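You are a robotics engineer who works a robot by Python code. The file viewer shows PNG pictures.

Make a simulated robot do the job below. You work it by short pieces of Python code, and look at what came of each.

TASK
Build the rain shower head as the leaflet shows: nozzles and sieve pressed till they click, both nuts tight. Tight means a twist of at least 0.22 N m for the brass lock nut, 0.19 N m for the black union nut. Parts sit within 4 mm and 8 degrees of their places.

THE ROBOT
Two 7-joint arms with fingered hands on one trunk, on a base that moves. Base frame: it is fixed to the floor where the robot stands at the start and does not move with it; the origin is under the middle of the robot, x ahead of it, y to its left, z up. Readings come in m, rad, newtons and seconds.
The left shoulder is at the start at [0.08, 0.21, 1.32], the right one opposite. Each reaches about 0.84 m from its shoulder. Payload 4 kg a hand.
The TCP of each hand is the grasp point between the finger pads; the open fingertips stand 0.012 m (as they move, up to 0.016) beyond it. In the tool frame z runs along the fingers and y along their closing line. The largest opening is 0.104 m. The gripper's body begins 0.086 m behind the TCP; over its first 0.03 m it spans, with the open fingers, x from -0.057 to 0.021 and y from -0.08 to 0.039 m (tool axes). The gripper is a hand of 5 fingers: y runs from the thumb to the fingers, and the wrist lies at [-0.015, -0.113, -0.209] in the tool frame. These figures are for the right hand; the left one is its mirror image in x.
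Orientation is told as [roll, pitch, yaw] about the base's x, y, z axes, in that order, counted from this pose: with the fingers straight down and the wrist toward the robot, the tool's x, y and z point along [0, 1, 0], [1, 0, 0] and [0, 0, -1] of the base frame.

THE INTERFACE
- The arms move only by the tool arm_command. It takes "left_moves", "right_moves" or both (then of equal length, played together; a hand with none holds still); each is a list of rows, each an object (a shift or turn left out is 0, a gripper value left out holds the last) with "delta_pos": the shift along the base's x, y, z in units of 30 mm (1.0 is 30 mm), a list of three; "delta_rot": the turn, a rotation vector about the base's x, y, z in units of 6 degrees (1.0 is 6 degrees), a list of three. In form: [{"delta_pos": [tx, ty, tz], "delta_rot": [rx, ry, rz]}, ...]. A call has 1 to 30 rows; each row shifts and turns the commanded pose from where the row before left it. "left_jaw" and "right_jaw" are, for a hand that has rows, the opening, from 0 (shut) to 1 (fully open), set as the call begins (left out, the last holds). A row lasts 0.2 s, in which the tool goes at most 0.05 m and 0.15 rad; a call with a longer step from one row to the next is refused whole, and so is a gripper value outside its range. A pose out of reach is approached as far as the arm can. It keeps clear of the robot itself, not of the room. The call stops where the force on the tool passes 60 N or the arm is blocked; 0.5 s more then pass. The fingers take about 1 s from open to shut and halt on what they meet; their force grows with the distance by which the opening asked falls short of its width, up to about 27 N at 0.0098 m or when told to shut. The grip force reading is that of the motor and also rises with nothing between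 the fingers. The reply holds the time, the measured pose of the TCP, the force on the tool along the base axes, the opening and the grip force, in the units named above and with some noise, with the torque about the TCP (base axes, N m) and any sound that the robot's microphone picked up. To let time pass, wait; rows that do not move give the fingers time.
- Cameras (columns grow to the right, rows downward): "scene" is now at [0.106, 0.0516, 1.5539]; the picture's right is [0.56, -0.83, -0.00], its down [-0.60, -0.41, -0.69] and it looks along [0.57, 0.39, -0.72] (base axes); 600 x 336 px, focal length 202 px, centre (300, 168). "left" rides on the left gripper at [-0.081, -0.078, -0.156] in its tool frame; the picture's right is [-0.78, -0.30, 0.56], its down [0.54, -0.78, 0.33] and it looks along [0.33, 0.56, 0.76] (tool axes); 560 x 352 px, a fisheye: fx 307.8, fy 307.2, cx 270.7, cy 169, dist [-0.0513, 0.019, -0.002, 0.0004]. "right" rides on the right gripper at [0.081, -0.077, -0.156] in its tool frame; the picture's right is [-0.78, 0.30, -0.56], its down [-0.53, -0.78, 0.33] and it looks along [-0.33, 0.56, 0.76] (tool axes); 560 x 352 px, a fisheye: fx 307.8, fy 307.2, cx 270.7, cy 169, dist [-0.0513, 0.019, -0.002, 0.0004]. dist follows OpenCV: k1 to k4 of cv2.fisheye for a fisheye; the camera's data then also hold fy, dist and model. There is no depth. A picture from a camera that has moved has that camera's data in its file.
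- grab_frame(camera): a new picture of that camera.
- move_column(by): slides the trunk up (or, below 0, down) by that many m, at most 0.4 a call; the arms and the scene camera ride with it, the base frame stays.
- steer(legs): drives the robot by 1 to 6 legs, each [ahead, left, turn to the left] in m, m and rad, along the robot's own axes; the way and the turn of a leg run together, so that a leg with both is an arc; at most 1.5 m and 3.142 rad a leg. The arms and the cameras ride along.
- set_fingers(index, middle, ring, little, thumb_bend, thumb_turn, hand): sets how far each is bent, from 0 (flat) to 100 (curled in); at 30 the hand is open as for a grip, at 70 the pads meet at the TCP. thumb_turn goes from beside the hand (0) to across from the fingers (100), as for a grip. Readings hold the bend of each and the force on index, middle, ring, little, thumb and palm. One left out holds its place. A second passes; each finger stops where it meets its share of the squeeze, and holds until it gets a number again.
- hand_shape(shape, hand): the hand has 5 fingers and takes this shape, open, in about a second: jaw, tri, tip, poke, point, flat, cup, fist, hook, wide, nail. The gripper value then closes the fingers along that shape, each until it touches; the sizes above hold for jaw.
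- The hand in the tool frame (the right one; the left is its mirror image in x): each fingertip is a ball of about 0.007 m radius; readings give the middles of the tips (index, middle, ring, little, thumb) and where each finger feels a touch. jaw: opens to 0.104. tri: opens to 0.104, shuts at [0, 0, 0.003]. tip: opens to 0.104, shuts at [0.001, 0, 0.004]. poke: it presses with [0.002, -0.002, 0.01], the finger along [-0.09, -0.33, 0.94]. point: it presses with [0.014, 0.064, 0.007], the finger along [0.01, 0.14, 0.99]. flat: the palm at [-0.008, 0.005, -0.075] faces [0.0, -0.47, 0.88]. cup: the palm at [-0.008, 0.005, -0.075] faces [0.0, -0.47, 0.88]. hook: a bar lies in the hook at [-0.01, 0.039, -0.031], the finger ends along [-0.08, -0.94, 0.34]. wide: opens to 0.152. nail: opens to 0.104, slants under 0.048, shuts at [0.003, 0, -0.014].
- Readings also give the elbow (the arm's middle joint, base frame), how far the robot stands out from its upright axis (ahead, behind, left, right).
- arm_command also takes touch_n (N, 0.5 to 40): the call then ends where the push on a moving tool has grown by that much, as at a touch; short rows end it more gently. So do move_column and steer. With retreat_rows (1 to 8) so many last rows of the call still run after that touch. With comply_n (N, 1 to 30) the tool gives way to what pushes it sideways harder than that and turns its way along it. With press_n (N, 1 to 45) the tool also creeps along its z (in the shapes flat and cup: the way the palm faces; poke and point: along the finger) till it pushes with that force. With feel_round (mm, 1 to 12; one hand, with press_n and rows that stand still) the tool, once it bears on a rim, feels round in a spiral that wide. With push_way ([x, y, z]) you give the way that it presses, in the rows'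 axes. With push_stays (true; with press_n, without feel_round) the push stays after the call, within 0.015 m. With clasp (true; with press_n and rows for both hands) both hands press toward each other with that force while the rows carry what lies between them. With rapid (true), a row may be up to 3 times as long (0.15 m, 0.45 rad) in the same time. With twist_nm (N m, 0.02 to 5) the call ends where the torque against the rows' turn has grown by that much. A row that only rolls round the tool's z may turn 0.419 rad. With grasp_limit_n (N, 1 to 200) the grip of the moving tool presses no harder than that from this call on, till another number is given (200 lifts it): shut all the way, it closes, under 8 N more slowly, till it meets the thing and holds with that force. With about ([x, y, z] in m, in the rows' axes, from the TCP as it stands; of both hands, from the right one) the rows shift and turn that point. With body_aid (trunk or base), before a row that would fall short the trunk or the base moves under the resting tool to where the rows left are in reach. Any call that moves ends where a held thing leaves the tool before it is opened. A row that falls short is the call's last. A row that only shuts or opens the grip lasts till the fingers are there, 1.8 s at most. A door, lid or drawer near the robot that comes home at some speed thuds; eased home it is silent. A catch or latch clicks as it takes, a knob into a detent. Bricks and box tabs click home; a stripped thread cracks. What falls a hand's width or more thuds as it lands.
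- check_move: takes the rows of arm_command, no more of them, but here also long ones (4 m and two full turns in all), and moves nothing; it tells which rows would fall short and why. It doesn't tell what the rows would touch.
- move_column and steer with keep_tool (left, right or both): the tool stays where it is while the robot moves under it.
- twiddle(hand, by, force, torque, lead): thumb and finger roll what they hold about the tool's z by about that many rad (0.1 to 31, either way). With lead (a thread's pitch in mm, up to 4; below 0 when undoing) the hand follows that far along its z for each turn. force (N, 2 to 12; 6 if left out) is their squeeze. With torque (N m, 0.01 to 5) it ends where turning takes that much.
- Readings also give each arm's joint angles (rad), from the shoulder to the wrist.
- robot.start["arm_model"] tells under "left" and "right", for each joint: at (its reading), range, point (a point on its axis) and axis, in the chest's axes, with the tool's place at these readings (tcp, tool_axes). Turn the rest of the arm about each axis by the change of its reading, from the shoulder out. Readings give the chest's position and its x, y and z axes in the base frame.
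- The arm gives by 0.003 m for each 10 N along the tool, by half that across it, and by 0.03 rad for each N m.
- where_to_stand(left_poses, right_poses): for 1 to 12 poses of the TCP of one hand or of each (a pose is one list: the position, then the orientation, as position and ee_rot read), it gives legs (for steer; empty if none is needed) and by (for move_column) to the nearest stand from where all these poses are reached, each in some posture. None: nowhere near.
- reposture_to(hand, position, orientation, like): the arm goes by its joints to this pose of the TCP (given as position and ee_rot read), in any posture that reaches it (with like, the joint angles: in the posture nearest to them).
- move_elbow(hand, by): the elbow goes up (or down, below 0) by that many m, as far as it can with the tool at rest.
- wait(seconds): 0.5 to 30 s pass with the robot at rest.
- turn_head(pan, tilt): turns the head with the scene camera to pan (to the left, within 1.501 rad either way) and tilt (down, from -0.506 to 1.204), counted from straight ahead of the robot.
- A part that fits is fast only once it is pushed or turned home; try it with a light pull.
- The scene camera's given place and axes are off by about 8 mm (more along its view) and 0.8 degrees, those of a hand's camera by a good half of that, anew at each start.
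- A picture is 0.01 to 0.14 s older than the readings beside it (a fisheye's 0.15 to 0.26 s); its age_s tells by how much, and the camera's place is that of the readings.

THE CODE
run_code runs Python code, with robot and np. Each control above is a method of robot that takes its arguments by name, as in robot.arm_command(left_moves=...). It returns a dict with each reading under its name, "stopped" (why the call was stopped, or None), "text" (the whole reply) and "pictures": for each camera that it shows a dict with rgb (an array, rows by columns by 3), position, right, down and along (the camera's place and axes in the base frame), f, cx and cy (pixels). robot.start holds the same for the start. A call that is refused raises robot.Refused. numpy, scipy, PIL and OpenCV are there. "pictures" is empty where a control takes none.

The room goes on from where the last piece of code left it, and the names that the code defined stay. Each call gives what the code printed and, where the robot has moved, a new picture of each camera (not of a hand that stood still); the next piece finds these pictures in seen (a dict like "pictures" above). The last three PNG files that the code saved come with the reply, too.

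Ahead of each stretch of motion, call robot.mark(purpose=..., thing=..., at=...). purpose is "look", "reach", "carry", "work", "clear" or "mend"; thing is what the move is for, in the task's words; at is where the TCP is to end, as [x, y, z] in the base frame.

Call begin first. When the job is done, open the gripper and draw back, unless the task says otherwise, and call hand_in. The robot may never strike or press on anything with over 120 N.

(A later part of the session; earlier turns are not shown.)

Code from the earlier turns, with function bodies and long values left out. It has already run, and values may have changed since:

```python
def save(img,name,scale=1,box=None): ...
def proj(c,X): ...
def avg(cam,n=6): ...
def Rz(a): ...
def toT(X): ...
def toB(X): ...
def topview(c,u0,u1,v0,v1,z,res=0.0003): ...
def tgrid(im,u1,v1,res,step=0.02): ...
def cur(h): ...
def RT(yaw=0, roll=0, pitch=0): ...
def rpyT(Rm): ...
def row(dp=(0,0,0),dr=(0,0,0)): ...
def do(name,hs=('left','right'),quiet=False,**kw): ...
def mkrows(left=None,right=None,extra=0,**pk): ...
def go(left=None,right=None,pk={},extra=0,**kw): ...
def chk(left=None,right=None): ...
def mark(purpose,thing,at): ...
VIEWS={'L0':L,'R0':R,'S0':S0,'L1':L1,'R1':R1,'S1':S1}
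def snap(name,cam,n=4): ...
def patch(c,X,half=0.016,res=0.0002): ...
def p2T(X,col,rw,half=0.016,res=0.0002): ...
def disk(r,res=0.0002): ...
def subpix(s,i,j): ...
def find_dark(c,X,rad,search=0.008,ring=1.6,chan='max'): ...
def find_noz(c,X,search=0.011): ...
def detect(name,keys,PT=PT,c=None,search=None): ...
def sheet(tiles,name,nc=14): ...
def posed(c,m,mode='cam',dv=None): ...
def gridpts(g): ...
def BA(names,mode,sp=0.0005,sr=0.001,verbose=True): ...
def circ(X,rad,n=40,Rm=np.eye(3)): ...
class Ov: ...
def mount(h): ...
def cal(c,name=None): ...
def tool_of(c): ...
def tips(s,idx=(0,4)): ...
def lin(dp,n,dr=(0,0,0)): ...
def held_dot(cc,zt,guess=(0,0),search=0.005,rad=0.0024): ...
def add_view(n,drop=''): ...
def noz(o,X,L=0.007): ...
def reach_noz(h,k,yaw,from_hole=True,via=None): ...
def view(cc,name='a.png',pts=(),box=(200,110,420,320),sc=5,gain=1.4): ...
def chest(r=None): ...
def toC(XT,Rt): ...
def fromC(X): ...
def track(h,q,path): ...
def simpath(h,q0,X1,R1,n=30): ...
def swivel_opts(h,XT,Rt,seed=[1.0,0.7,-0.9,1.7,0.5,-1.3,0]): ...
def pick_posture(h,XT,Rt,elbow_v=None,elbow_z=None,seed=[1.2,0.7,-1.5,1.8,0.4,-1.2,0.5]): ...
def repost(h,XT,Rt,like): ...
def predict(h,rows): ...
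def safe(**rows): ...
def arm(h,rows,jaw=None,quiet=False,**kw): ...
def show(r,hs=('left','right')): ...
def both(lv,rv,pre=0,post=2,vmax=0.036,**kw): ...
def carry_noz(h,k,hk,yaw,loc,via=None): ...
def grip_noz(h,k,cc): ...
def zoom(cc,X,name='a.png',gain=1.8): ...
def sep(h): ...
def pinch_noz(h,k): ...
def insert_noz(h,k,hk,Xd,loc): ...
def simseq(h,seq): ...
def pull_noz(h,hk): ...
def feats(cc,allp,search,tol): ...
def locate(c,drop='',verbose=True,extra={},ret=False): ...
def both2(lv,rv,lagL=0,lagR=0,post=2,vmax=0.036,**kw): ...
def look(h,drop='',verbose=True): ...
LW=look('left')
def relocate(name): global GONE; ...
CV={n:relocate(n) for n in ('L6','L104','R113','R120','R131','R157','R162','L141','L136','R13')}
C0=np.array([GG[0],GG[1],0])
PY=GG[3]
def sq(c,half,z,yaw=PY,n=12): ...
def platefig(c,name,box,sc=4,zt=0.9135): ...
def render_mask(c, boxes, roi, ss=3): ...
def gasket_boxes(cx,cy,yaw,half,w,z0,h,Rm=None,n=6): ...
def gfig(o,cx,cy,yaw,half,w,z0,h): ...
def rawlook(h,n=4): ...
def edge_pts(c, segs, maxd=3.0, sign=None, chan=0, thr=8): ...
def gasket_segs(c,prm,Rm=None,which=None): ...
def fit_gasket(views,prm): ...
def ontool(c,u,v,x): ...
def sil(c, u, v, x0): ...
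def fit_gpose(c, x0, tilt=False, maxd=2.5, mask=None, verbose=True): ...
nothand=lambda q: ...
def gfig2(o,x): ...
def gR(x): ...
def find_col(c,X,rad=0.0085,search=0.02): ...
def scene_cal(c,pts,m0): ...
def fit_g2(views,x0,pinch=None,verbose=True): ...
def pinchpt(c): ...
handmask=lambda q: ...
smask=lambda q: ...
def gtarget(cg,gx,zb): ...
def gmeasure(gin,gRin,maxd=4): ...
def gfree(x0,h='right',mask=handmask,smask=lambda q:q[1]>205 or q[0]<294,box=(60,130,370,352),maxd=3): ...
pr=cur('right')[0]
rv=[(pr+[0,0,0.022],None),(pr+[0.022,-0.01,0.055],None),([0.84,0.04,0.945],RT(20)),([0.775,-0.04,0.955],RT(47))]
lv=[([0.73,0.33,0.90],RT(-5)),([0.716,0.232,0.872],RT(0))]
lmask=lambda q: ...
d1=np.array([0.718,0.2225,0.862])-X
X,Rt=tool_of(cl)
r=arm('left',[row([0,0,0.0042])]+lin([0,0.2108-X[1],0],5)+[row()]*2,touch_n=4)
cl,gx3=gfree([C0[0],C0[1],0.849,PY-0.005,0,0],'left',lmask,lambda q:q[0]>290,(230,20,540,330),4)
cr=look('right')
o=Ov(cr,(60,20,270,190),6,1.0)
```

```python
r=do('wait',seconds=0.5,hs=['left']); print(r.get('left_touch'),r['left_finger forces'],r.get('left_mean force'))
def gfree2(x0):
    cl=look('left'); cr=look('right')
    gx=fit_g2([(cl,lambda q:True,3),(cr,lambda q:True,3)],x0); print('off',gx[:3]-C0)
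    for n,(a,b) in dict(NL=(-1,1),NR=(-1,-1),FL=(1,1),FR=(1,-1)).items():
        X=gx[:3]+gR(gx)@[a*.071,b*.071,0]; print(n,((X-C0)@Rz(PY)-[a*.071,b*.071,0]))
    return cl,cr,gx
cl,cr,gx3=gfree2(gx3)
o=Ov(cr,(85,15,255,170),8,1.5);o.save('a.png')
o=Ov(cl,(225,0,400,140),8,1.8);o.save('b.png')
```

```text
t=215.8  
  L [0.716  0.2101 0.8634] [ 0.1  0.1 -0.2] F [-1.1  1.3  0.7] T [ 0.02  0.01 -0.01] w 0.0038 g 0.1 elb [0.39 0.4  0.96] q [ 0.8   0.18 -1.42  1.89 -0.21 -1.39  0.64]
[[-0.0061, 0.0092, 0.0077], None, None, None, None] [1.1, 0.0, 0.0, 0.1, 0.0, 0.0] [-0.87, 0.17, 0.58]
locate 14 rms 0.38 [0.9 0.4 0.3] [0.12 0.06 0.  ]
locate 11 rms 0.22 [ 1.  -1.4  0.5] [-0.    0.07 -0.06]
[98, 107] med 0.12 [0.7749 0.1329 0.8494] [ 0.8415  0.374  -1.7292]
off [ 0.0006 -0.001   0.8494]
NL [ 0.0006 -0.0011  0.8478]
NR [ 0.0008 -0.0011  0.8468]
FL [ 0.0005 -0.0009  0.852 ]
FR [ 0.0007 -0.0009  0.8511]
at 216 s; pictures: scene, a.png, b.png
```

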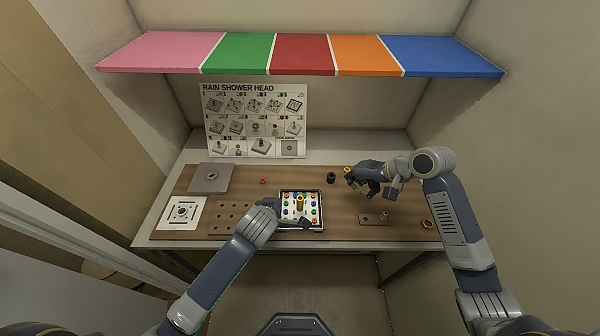

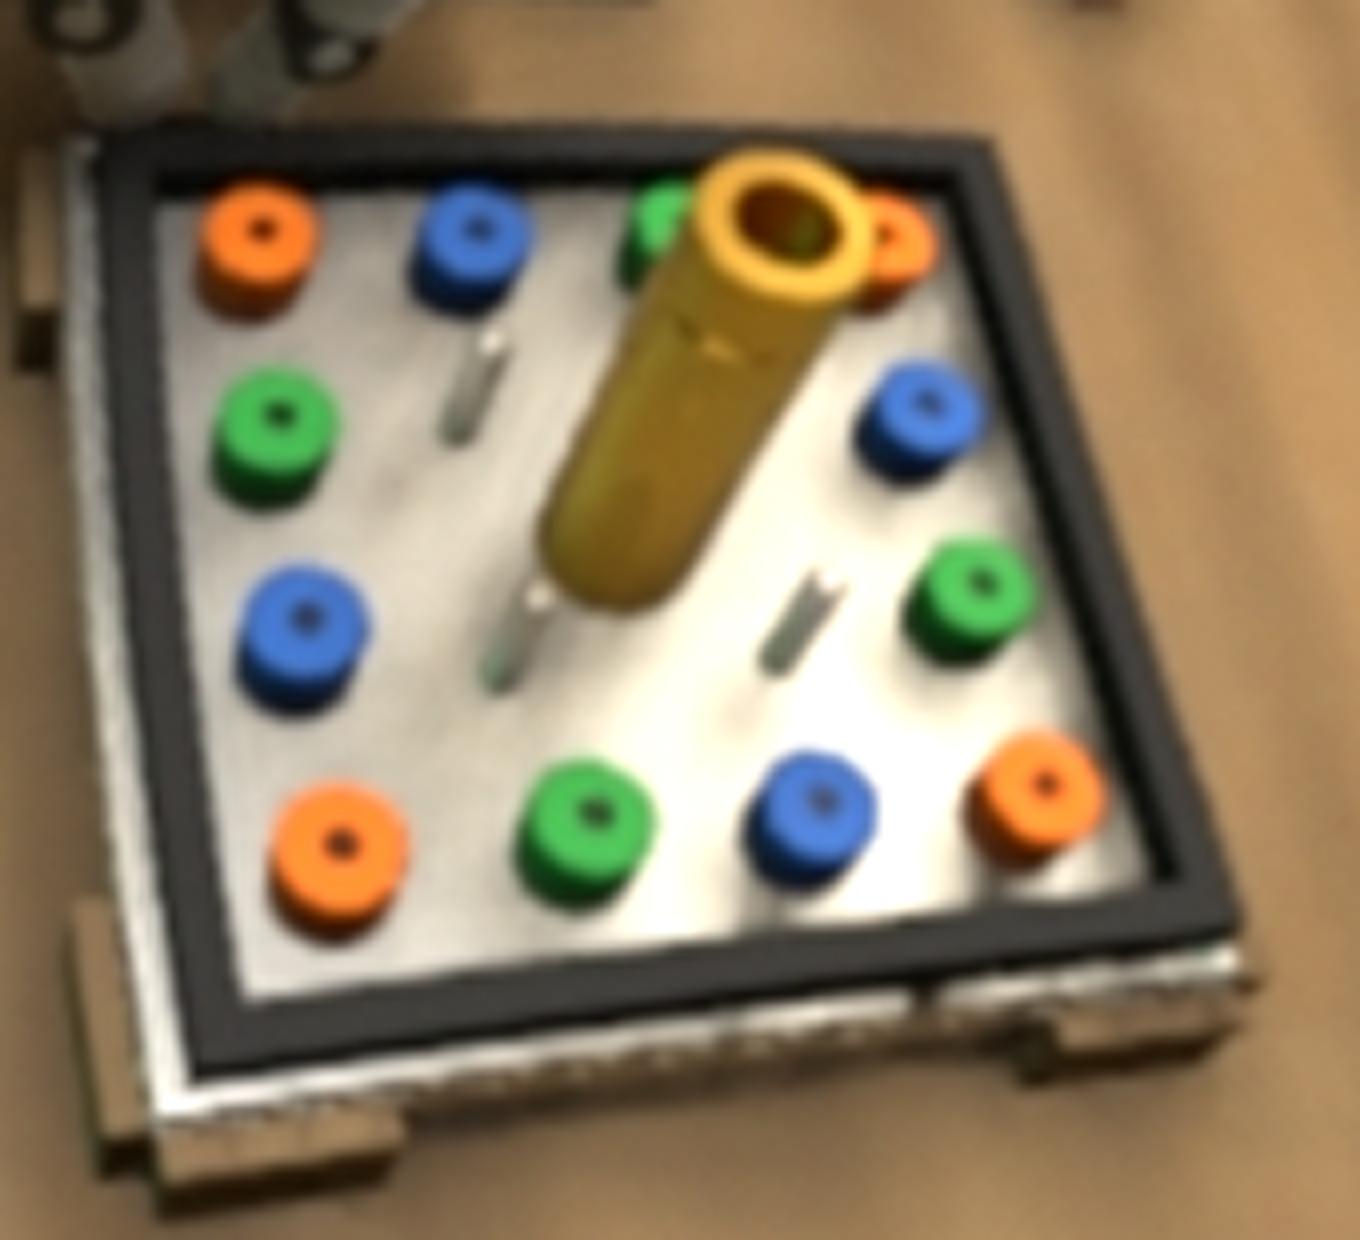

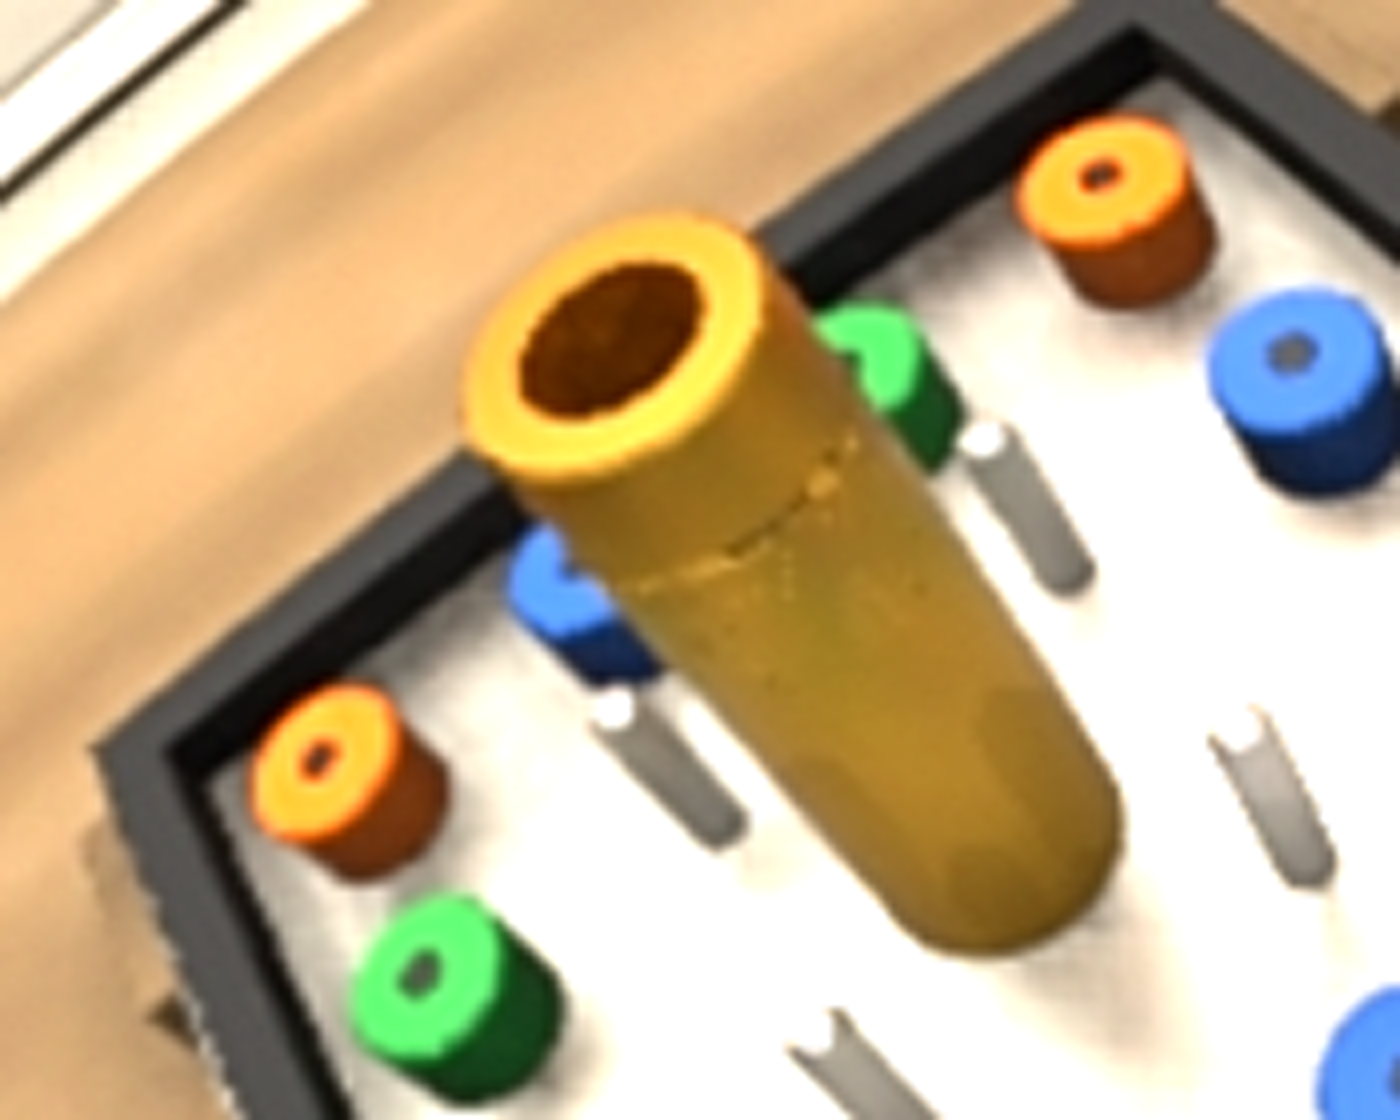

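```python
r=arm('left',lin([-0.003,0,-0.0004],3)+[row()]*3,touch_n=4); print(r.get('left_touch'),r['left_finger forces'],r.get('left_mean force'))
cl,cr,gx3=gfree2(gx3)
o=Ov(cr,(85,15,255,170),8,1.5);o.save('a.png')
```

```text
t=217.5  
  L [0.7123 0.2108 0.8629] [ 0.1 -0.1 -0.2] F [1.2 1.4 0.8] T [-0.   -0.01 -0.01] w 0.0037 g 0.2 elb [0.38 0.4  0.95] q [ 0.82  0.15 -1.43  1.9  -0.23 -1.39  0.62]
[[-0.006, 0.01, 0.0075], None, None, None, None] [1.1, 0.0, 0.0, 0.0, 0.0, 0.0] [0.16, 1.23, 1.08]
locate 14 rms 0.37 [ 1.6 -0.3  0.7] [0.17 0.11 0.05]
locate 11 rms 0.23 [ 1.  -1.3  0.5] [-0.    0.06 -0.06]
[95, 107] med 0.16 [0.7748 0.1331 0.8493] [ 0.9965  0.4468 -1.8334]
off [ 0.0005 -0.0008  0.8493]
NL [ 0.0003 -0.0011  0.8476]
NR [ 0.0009 -0.0011  0.8465]
FL [ 0.0002 -0.0005  0.8522]
FR [ 0.0008 -0.0005  0.851 ]
at 218 s; pictures: scene, a.png
```

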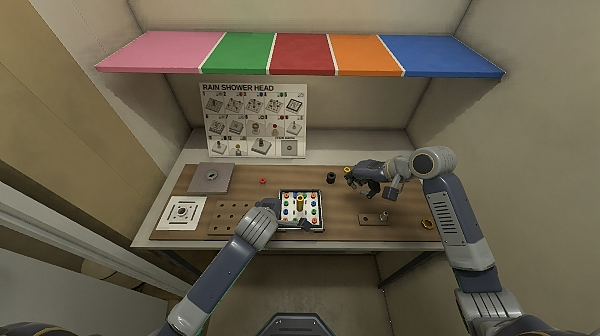

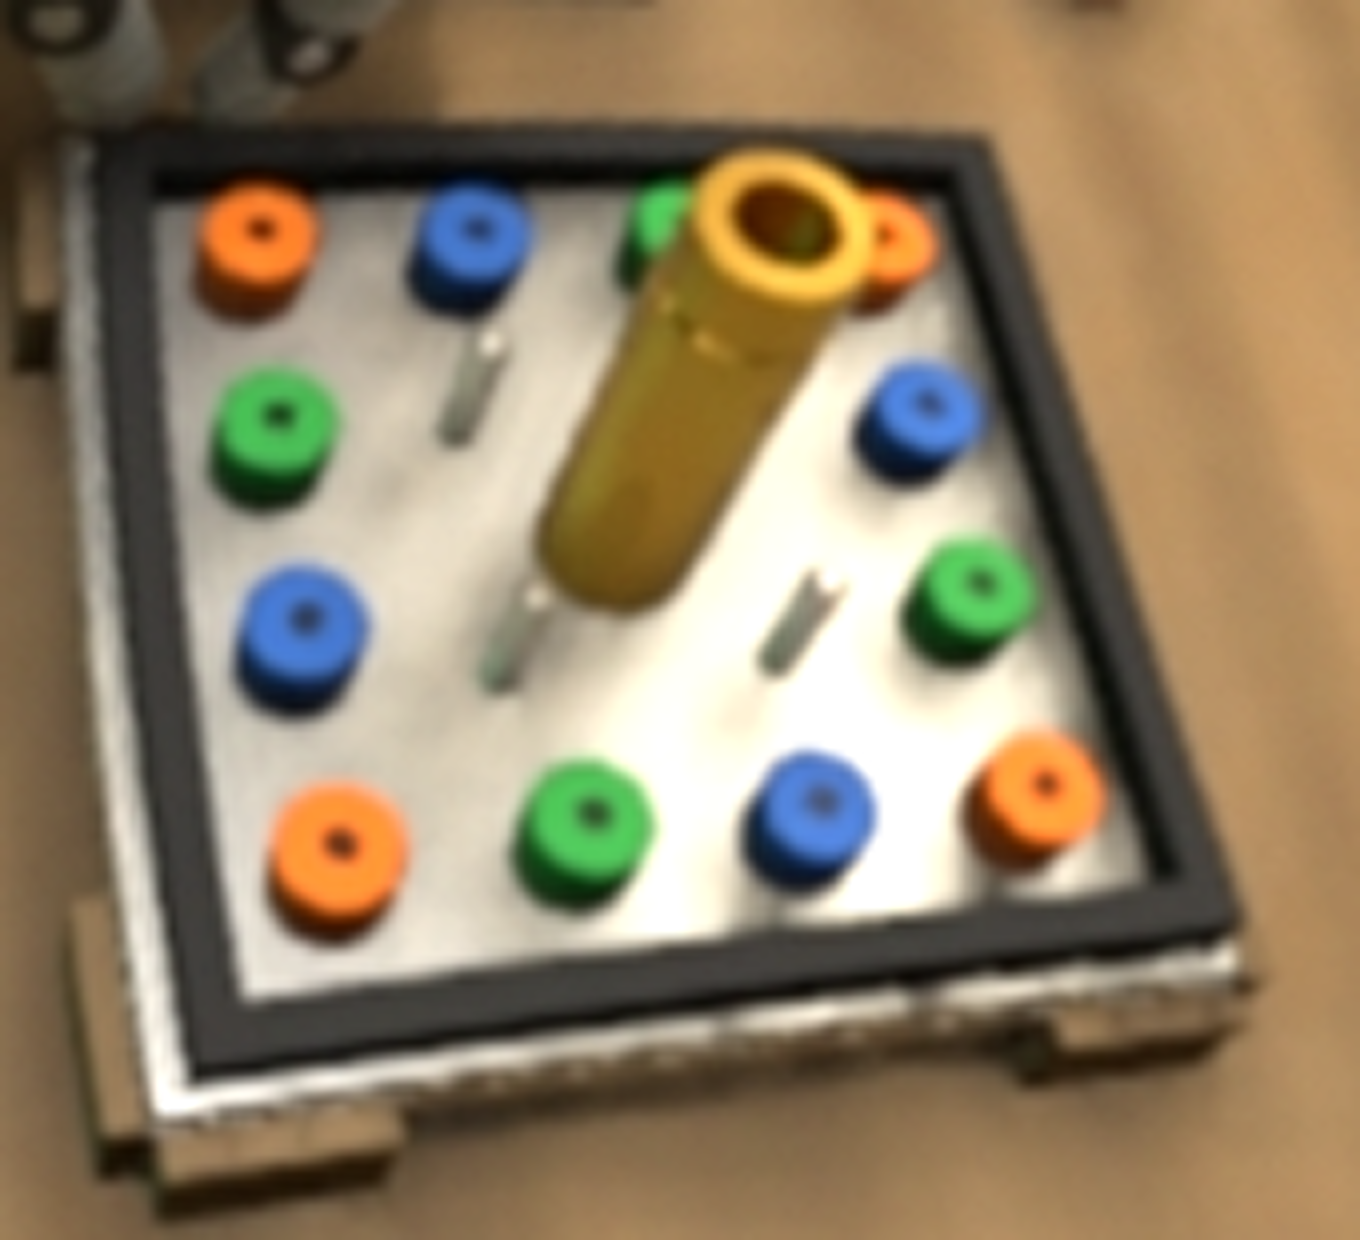

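```python
import inspect
cl=look('left'); cr=look('right')
save(cl['rgb'],'a.png',2); save(cr['rgb'],'b.png',2)
print(gx3)
print(cur('left')[0],cur('right')[0])
s=avg('scene'); save(s['rgb'],'c.png',2)
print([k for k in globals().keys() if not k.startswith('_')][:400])
```

```text
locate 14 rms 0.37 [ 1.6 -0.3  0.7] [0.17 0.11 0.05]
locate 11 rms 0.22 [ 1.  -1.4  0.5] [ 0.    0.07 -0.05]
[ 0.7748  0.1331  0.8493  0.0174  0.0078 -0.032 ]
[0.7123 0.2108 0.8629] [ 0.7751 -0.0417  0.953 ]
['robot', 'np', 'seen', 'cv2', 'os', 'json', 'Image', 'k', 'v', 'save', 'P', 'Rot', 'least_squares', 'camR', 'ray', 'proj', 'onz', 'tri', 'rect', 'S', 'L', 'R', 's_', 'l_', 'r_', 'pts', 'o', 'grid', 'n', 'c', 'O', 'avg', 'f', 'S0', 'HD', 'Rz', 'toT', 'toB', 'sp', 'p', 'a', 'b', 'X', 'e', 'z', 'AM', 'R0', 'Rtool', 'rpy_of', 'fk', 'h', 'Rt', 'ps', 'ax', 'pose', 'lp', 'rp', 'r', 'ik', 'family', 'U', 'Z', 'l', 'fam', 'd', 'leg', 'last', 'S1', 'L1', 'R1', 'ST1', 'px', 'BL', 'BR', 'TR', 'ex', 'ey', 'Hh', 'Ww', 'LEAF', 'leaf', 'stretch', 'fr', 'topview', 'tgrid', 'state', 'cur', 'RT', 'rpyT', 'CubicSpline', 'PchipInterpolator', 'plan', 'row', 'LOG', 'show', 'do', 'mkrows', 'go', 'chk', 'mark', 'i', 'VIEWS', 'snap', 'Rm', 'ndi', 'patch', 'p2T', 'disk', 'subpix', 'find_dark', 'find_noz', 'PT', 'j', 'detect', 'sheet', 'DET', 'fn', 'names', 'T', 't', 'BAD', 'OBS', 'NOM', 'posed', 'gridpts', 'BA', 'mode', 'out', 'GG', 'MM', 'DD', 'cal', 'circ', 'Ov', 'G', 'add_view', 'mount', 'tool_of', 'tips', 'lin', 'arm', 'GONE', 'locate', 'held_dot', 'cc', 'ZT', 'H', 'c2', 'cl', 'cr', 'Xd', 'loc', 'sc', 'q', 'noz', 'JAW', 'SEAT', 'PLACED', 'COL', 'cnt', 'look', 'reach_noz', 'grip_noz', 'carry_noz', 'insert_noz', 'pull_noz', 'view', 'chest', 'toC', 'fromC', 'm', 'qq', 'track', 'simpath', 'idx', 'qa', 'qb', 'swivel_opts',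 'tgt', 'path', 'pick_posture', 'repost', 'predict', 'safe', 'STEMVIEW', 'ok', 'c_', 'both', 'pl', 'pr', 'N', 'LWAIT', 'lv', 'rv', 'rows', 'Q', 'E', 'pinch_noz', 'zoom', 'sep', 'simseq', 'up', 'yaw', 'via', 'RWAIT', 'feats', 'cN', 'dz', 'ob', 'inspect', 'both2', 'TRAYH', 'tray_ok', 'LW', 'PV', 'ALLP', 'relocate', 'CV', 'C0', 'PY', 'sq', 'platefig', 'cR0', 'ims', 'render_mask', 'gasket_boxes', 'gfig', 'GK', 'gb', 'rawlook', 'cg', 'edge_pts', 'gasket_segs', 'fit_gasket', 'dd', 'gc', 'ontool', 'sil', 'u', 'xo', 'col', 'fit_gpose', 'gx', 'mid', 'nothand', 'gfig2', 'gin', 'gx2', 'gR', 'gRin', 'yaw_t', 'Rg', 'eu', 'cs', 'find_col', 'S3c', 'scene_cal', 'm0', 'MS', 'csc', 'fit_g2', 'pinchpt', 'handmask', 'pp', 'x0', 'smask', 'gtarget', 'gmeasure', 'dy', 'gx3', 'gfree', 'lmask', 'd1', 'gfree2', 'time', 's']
at 218 s; pictures: a.png, b.png, c.png
```

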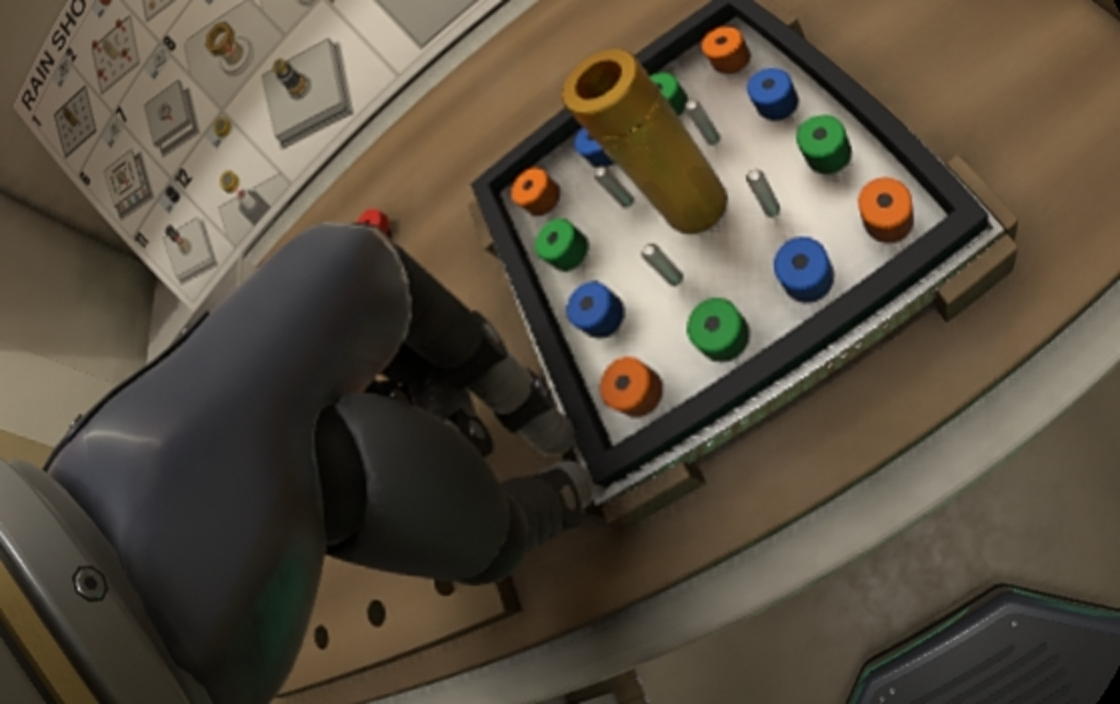

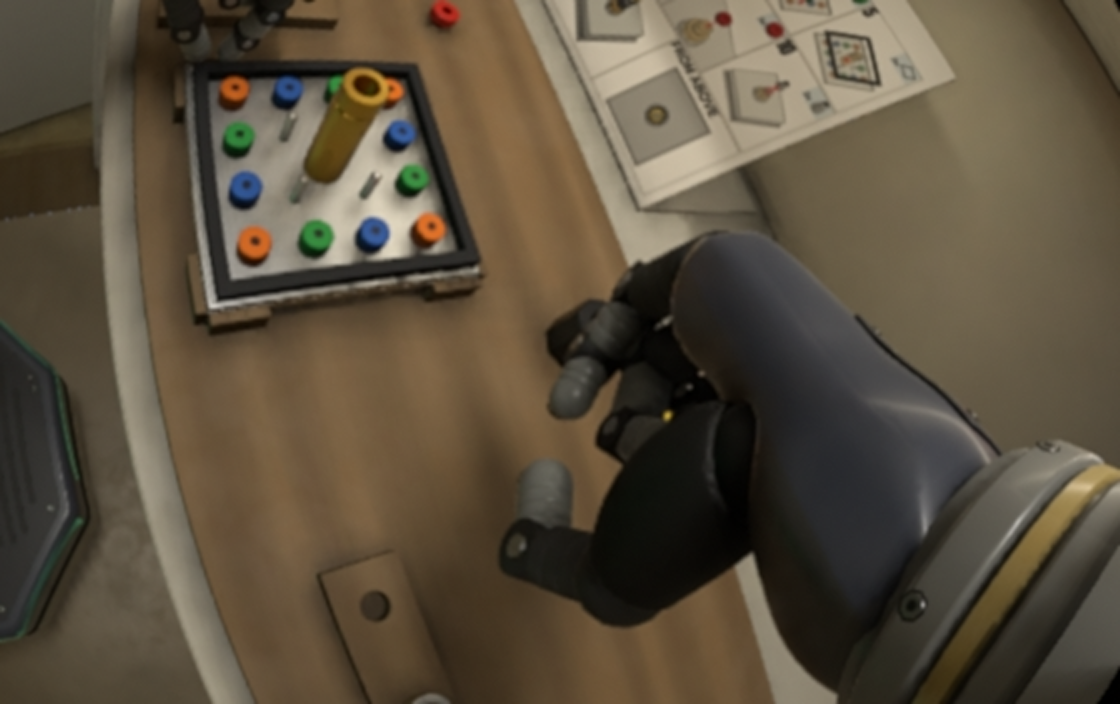

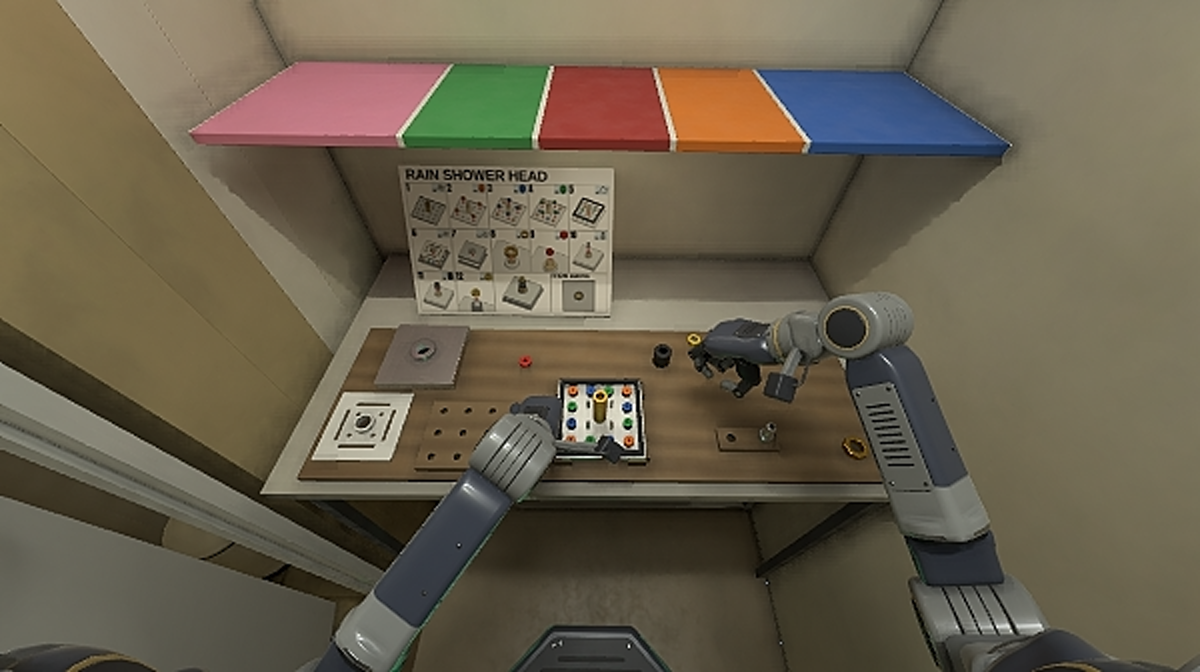

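```python
cl,cr,gx3=gfree2(gx3)
print(gx3)
save(cr['rgb'],'a.png',8,(170,95,260,165))
save(cl['rgb'],'b.png',7,(220,0,420,140))
save(cl['rgb'],'c.png',8,(420,60,530,170))
```

```text
locate 14 rms 0.37 [ 1.6 -0.3  0.7] [0.18 0.11 0.05]
locate 11 rms 0.22 [ 1.  -1.4  0.5] [ 0.    0.07 -0.06]
[96, 107] med 0.17 [0.7748 0.1331 0.8493] [ 0.9899  0.4581 -1.8168]
off [ 0.0005 -0.0008  0.8493]
NL [ 0.0003 -0.0011  0.8476]
NR [ 0.0008 -0.0011  0.8465]
FL [ 0.0002 -0.0005  0.8522]
FR [ 0.0008 -0.0005  0.851 ]
[ 0.7748  0.1331  0.8493  0.0173  0.008  -0.0317]
at 218 s; pictures: a.png, b.png, c.png
```

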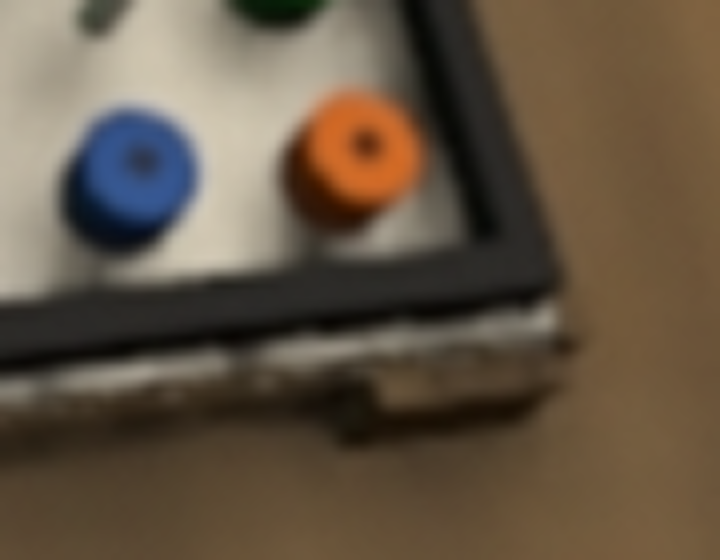

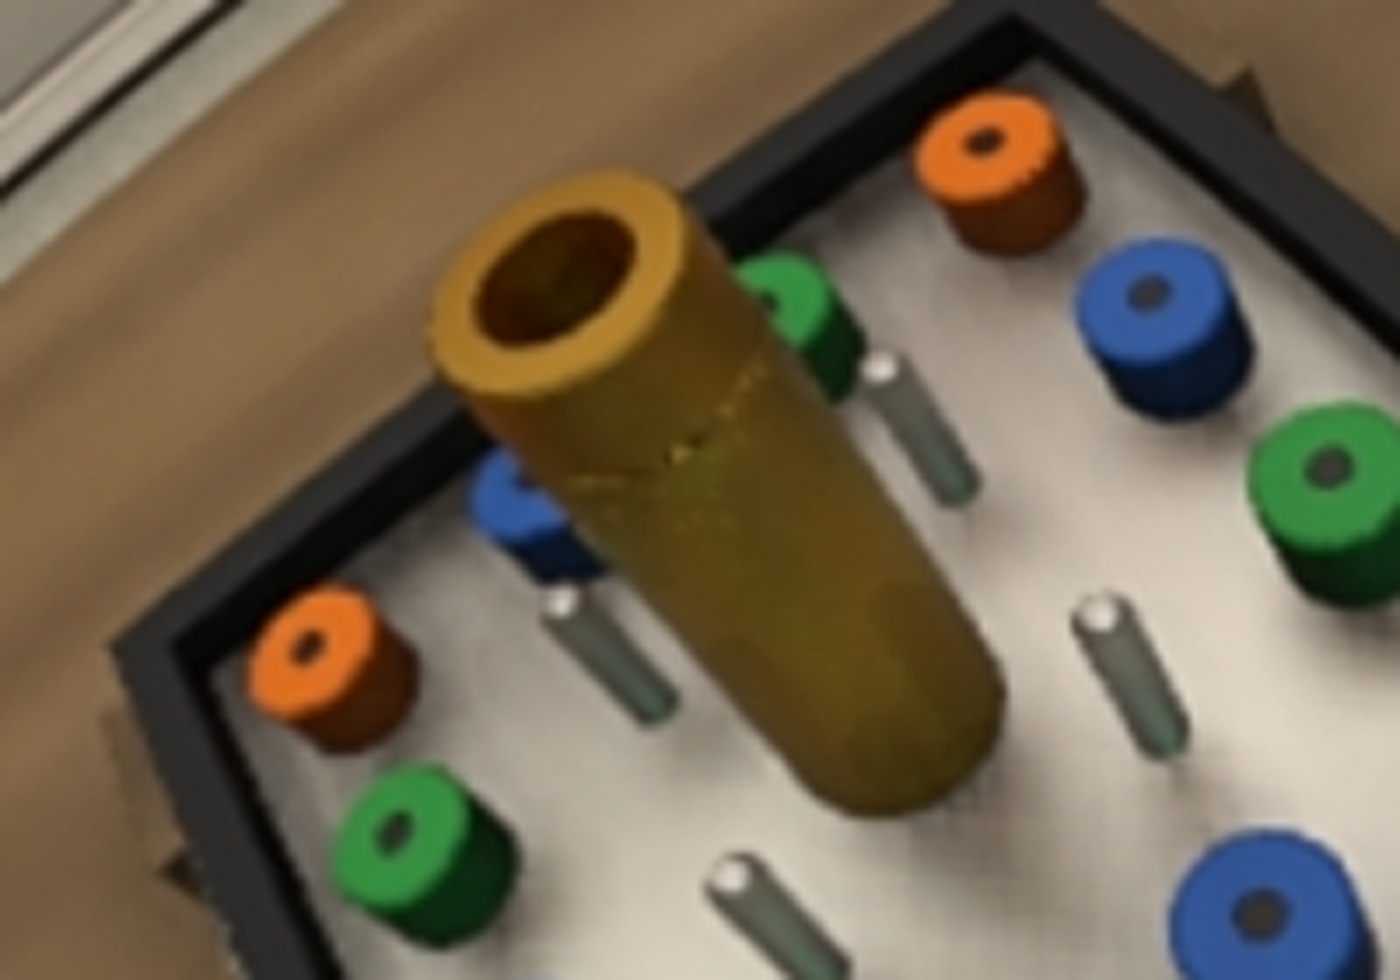

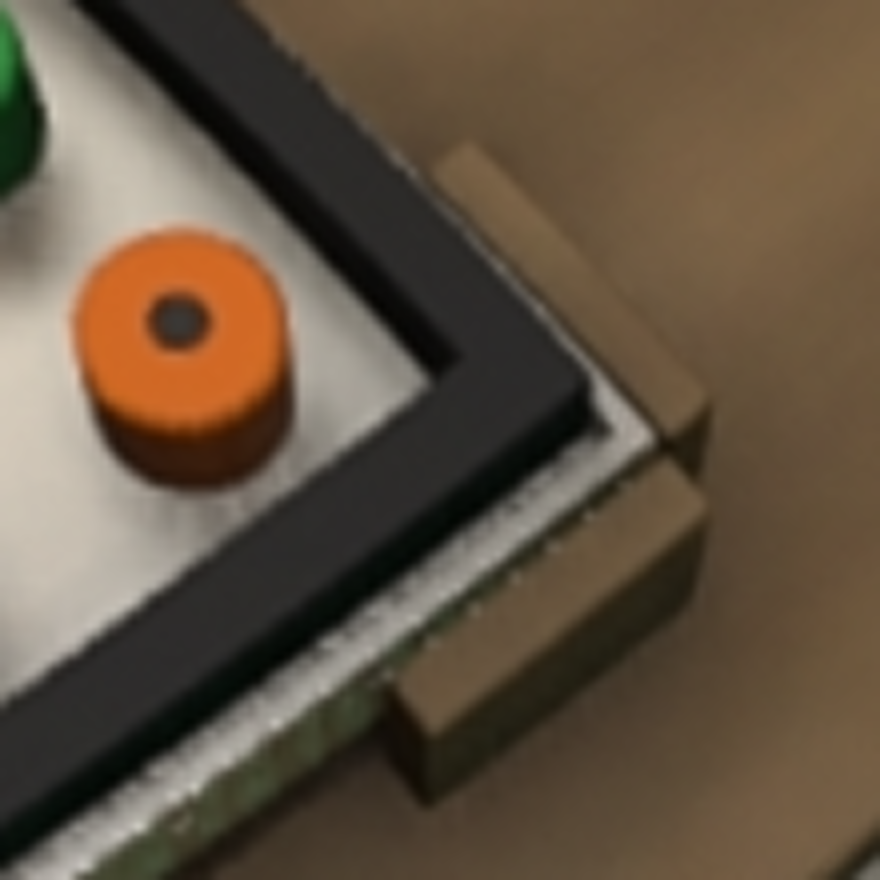

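```python
print(list(VIEWS.keys())); print(list(CV.keys())); print(type(LW), LW.keys() if isinstance(LW,dict) else len(LW))
def info(c): 
    return np.round(toT(np.array(c['position'])),3)
for k,c in CV.items():
    try:
        p=proj(c,toB(np.array([0.756,0.54,0.836])))
        print(k,info(c),np.round(p,0))
    except Exception as e: print(k,e)
```

```text
['L0', 'R0', 'S0', 'L1', 'R1', 'S1', 'L2', 'R2', 'L3', 'R3', 'S3', 'R4', 'L4', 'L5', 'L6', 'R6', 'L7', 'L8', 'R8', 'L9', 'R9', 'L10', 'L11', 'R11', 'L12', 'L101', 'R13', 'L102', 'L103', 'L104', 'L105', 'R106', 'L107', 'R108', 'L109', 'R110', 'L111', 'R112', 'R113', 'R114', 'R115', 'R116', 'R117', 'R118', 'L119', 'R120', 'R121', 'R122', 'R123', 'R124', 'R125', 'R126', 'R127', 'R128', 'R129', 'R130', 'R131', 'R132', 'R133', 'L134', 'L135', 'L136', 'L137', 'L138', 'L139', 'L140', 'L141', 'L142', 'L143', 'L144', 'L145', 'L146', 'L147', 'L148', 'L149', 'L150', 'L151', 'L152', 'L153', 'R154', 'L155', 'R156', 'R157', 'R158', 'R159', 'R160', 'R161', 'R162', 'R163', 'R164', 'R165', 'R166', 'R167', 'R168', 'R169', 'R170', 'S4', 'R171', 'S5', 'R172', 'R173', 'R174', 'R175', 'R176', 'R177', 'L178', 'R179', 'L180', 'R181', 'L182', 'R183', 'L184', 'R185', 'L186', 'R187', 'L188', 'R189', 'L190', 'R191']
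['L6', 'L104', 'R113', 'R120', 'R131', 'R157', 'R162', 'L141', 'L136', 'R13']
<class 'dict'> dict_keys(['position', 'right', 'down', 'along', 'f', 'cx', 'cy', 'fy', 'dist', 'model', 'age_s', 'rgb', 'cam', 'r'])
L6 [0.656 0.102 1.039] [ 97. 319.]
L104 [0.751 0.103 1.026] [102. 378.]
R113 [0.648 0.164 1.032] [-79. -38.]
R120 [0.733 0.152 1.033] [-93. -31.]
R131 [0.726 0.226 1.036] [-221.  280.]
R157 [0.737 0.196 1.034] [-235.  215.]
R162 [0.71  0.101 1.033] [156. -80.]
L141 [0.718 0.161 1.023] [267. 588.]
L136 [0.739 0.077 1.025] [100. 212.]
R13 [ 0.649 -0.049  1.137] [146. -67.]
at 218 s; pictures: none, as the robot has not moved
```

```python
good=[]
for k,c in VIEWS.items():
    if k[0]=='S': continue
    try:
        p=np.ravel(proj(c,toB(np.array([0.756,0.54,0.836]))))
        if 20<p[0]<540 and 20<p[1]<330:
            d=np.linalg.norm(toT(np.array(c['position']))-np.array([0.756,0.54,0.836]))
            good.append(k); print(k,info(c),np.round(p,0),round(d,3))
    except Exception as e: pass
print(info(LW),proj(LW,toB(np.array([0.756,0.54,0.836]))))
save(LW['rgb'],'a.png',2); save(VIEWS['L155']['rgb'],'b.png',2); save(VIEWS['L109']['rgb'],'c.png',2)
```

```text
L0 [0.415 0.178 1.3  ] [198. 297.] 0.68
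L1 [0.596 0.473 1.3  ] [370. 210.] 0.496
L2 [0.594 0.471 1.231] [355. 199.] 0.432
L3 [0.624 0.322 1.076] [204. 252.] 0.35
L4 [0.621 0.327 1.022] [168. 240.] 0.313
L5 [0.624 0.325 1.011] [159. 241.] 0.307
L6 [0.651 0.099 1.044] [100. 316.] 0.499
L7 [0.65  0.101 1.029] [ 92. 315.] 0.491
L8 [0.651 0.1   1.019] [ 85. 315.] 0.488
L9 [0.65  0.102 1.014] [ 82. 315.] 0.484
L10 [0.65  0.102 1.014] [ 82. 315.] 0.485
L11 [0.65  0.101 1.013] [ 82. 314.] 0.486
L12 [0.651 0.103 1.015] [ 83. 314.] 0.484
L101 [0.661 0.265 1.039] [155. 296.] 0.355
L102 [0.665 0.283 1.021] [151. 295.] 0.33
L103 [0.663 0.283 1.012] [144. 293.] 0.325
L109 [0.664 0.432 1.084] [294. 284.] 0.286
L111 [0.664 0.432 1.084] [294. 284.] 0.286
L119 [0.664 0.432 1.084] [294. 284.] 0.286
L134 [0.652 0.34  1.024] [181. 304.] 0.293
L135 [0.65  0.339 1.012] [169. 302.] 0.288
L136 [0.734 0.072 1.03 ] [102. 211.] 0.507
L137 [0.734 0.072 1.02 ] [ 97. 211.] 0.503
L138 [0.735 0.071 1.013] [ 93. 209.] 0.501
L149 [0.706 0.326 1.021] [183. 321.] 0.287
L150 [0.706 0.324 1.011] [174. 322.] 0.282
L151 [0.728 0.04  1.033] [114. 152.] 0.538
L152 [0.728 0.036 1.021] [108. 149.] 0.537
L153 [0.728 0.037 1.014] [105. 148.] 0.534
L155 [0.666 0.449 1.087] [309. 266.] 0.282
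L178 [0.641 0.151 1.03 ] [105. 303.] 0.45
L180 [0.64  0.138 1.014] [ 92. 304.] 0.455
L182 [0.638 0.129 1.019] [ 92. 303.] 0.465
L184 [0.638 0.129 1.019] [ 93. 304.] 0.465
L186 [0.636 0.129 1.018] [ 92. 302.] 0.465
L188 [0.636 0.129 1.018] [ 92. 302.] 0.465
L190 [0.636 0.129 1.018] [ 92. 302.] 0.465
[0.672 0.453 1.082] [310.392  268.0927]
at 218 s; pictures: a.png, b.png, c.png
```

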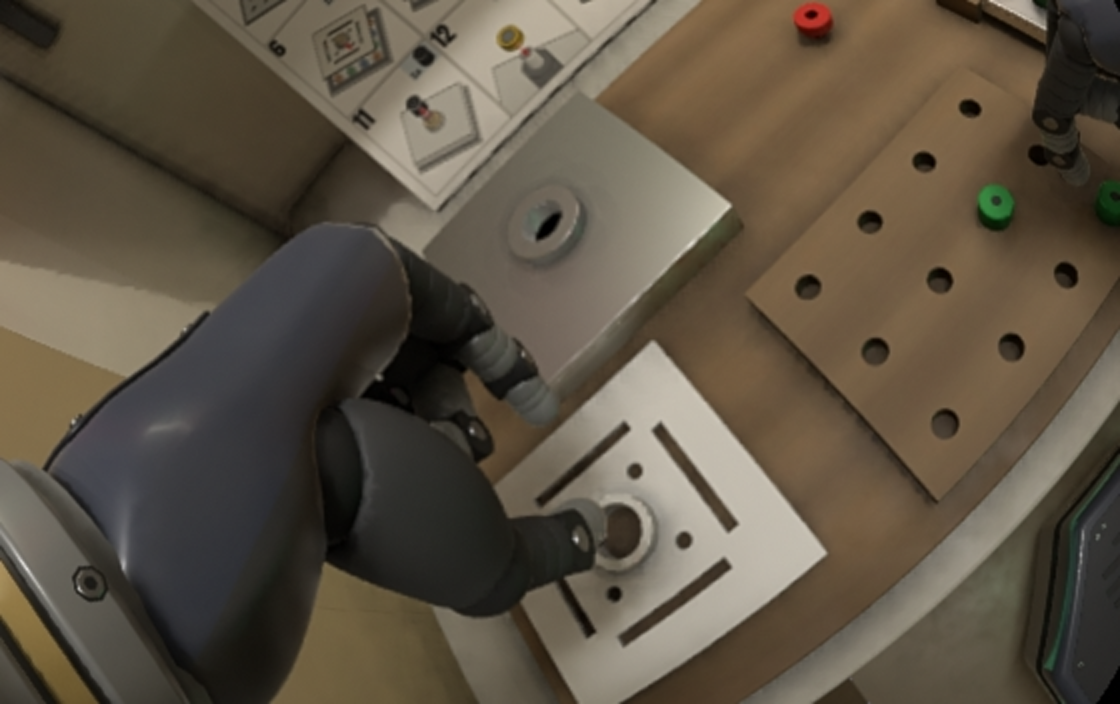

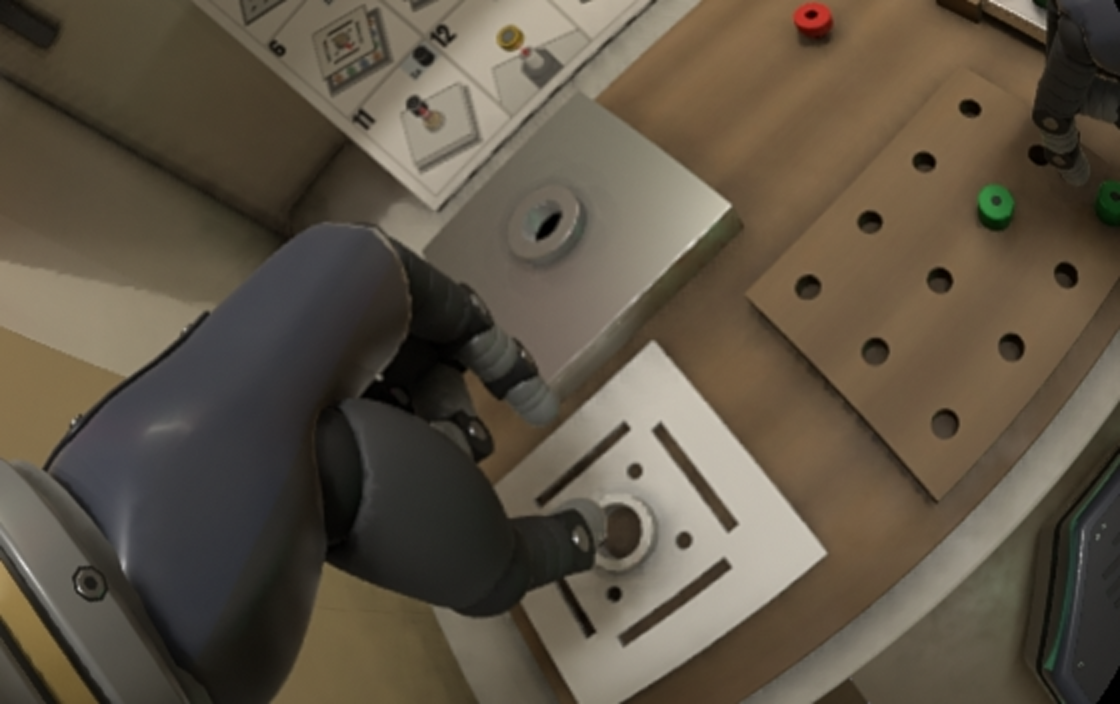

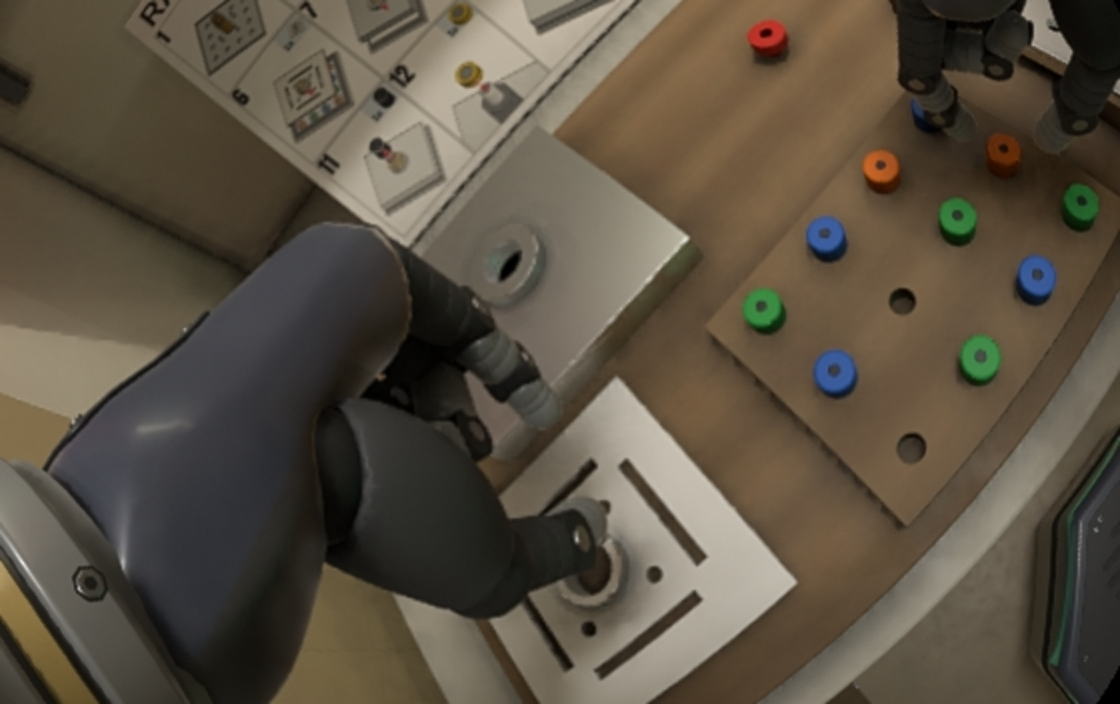

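```python
save(LW['rgb'],'a.png',10,(265,215,365,315))
save(LW['rgb'],'b.png',10,(225,70,325,160))
tv=topview(LW,0.66,1.0,0.38,0.63,0.8345,0.0003)
print(type(tv))
im=tgrid(tv,1.0,0.63,0.0003) if not isinstance(tv,tuple) else None
save(np.array(im) if im is not None else tv[0],'c.png',1)
```

```text
<class 'numpy.ndarray'>
at 218 s; pictures: a.png, b.png, c.png
```

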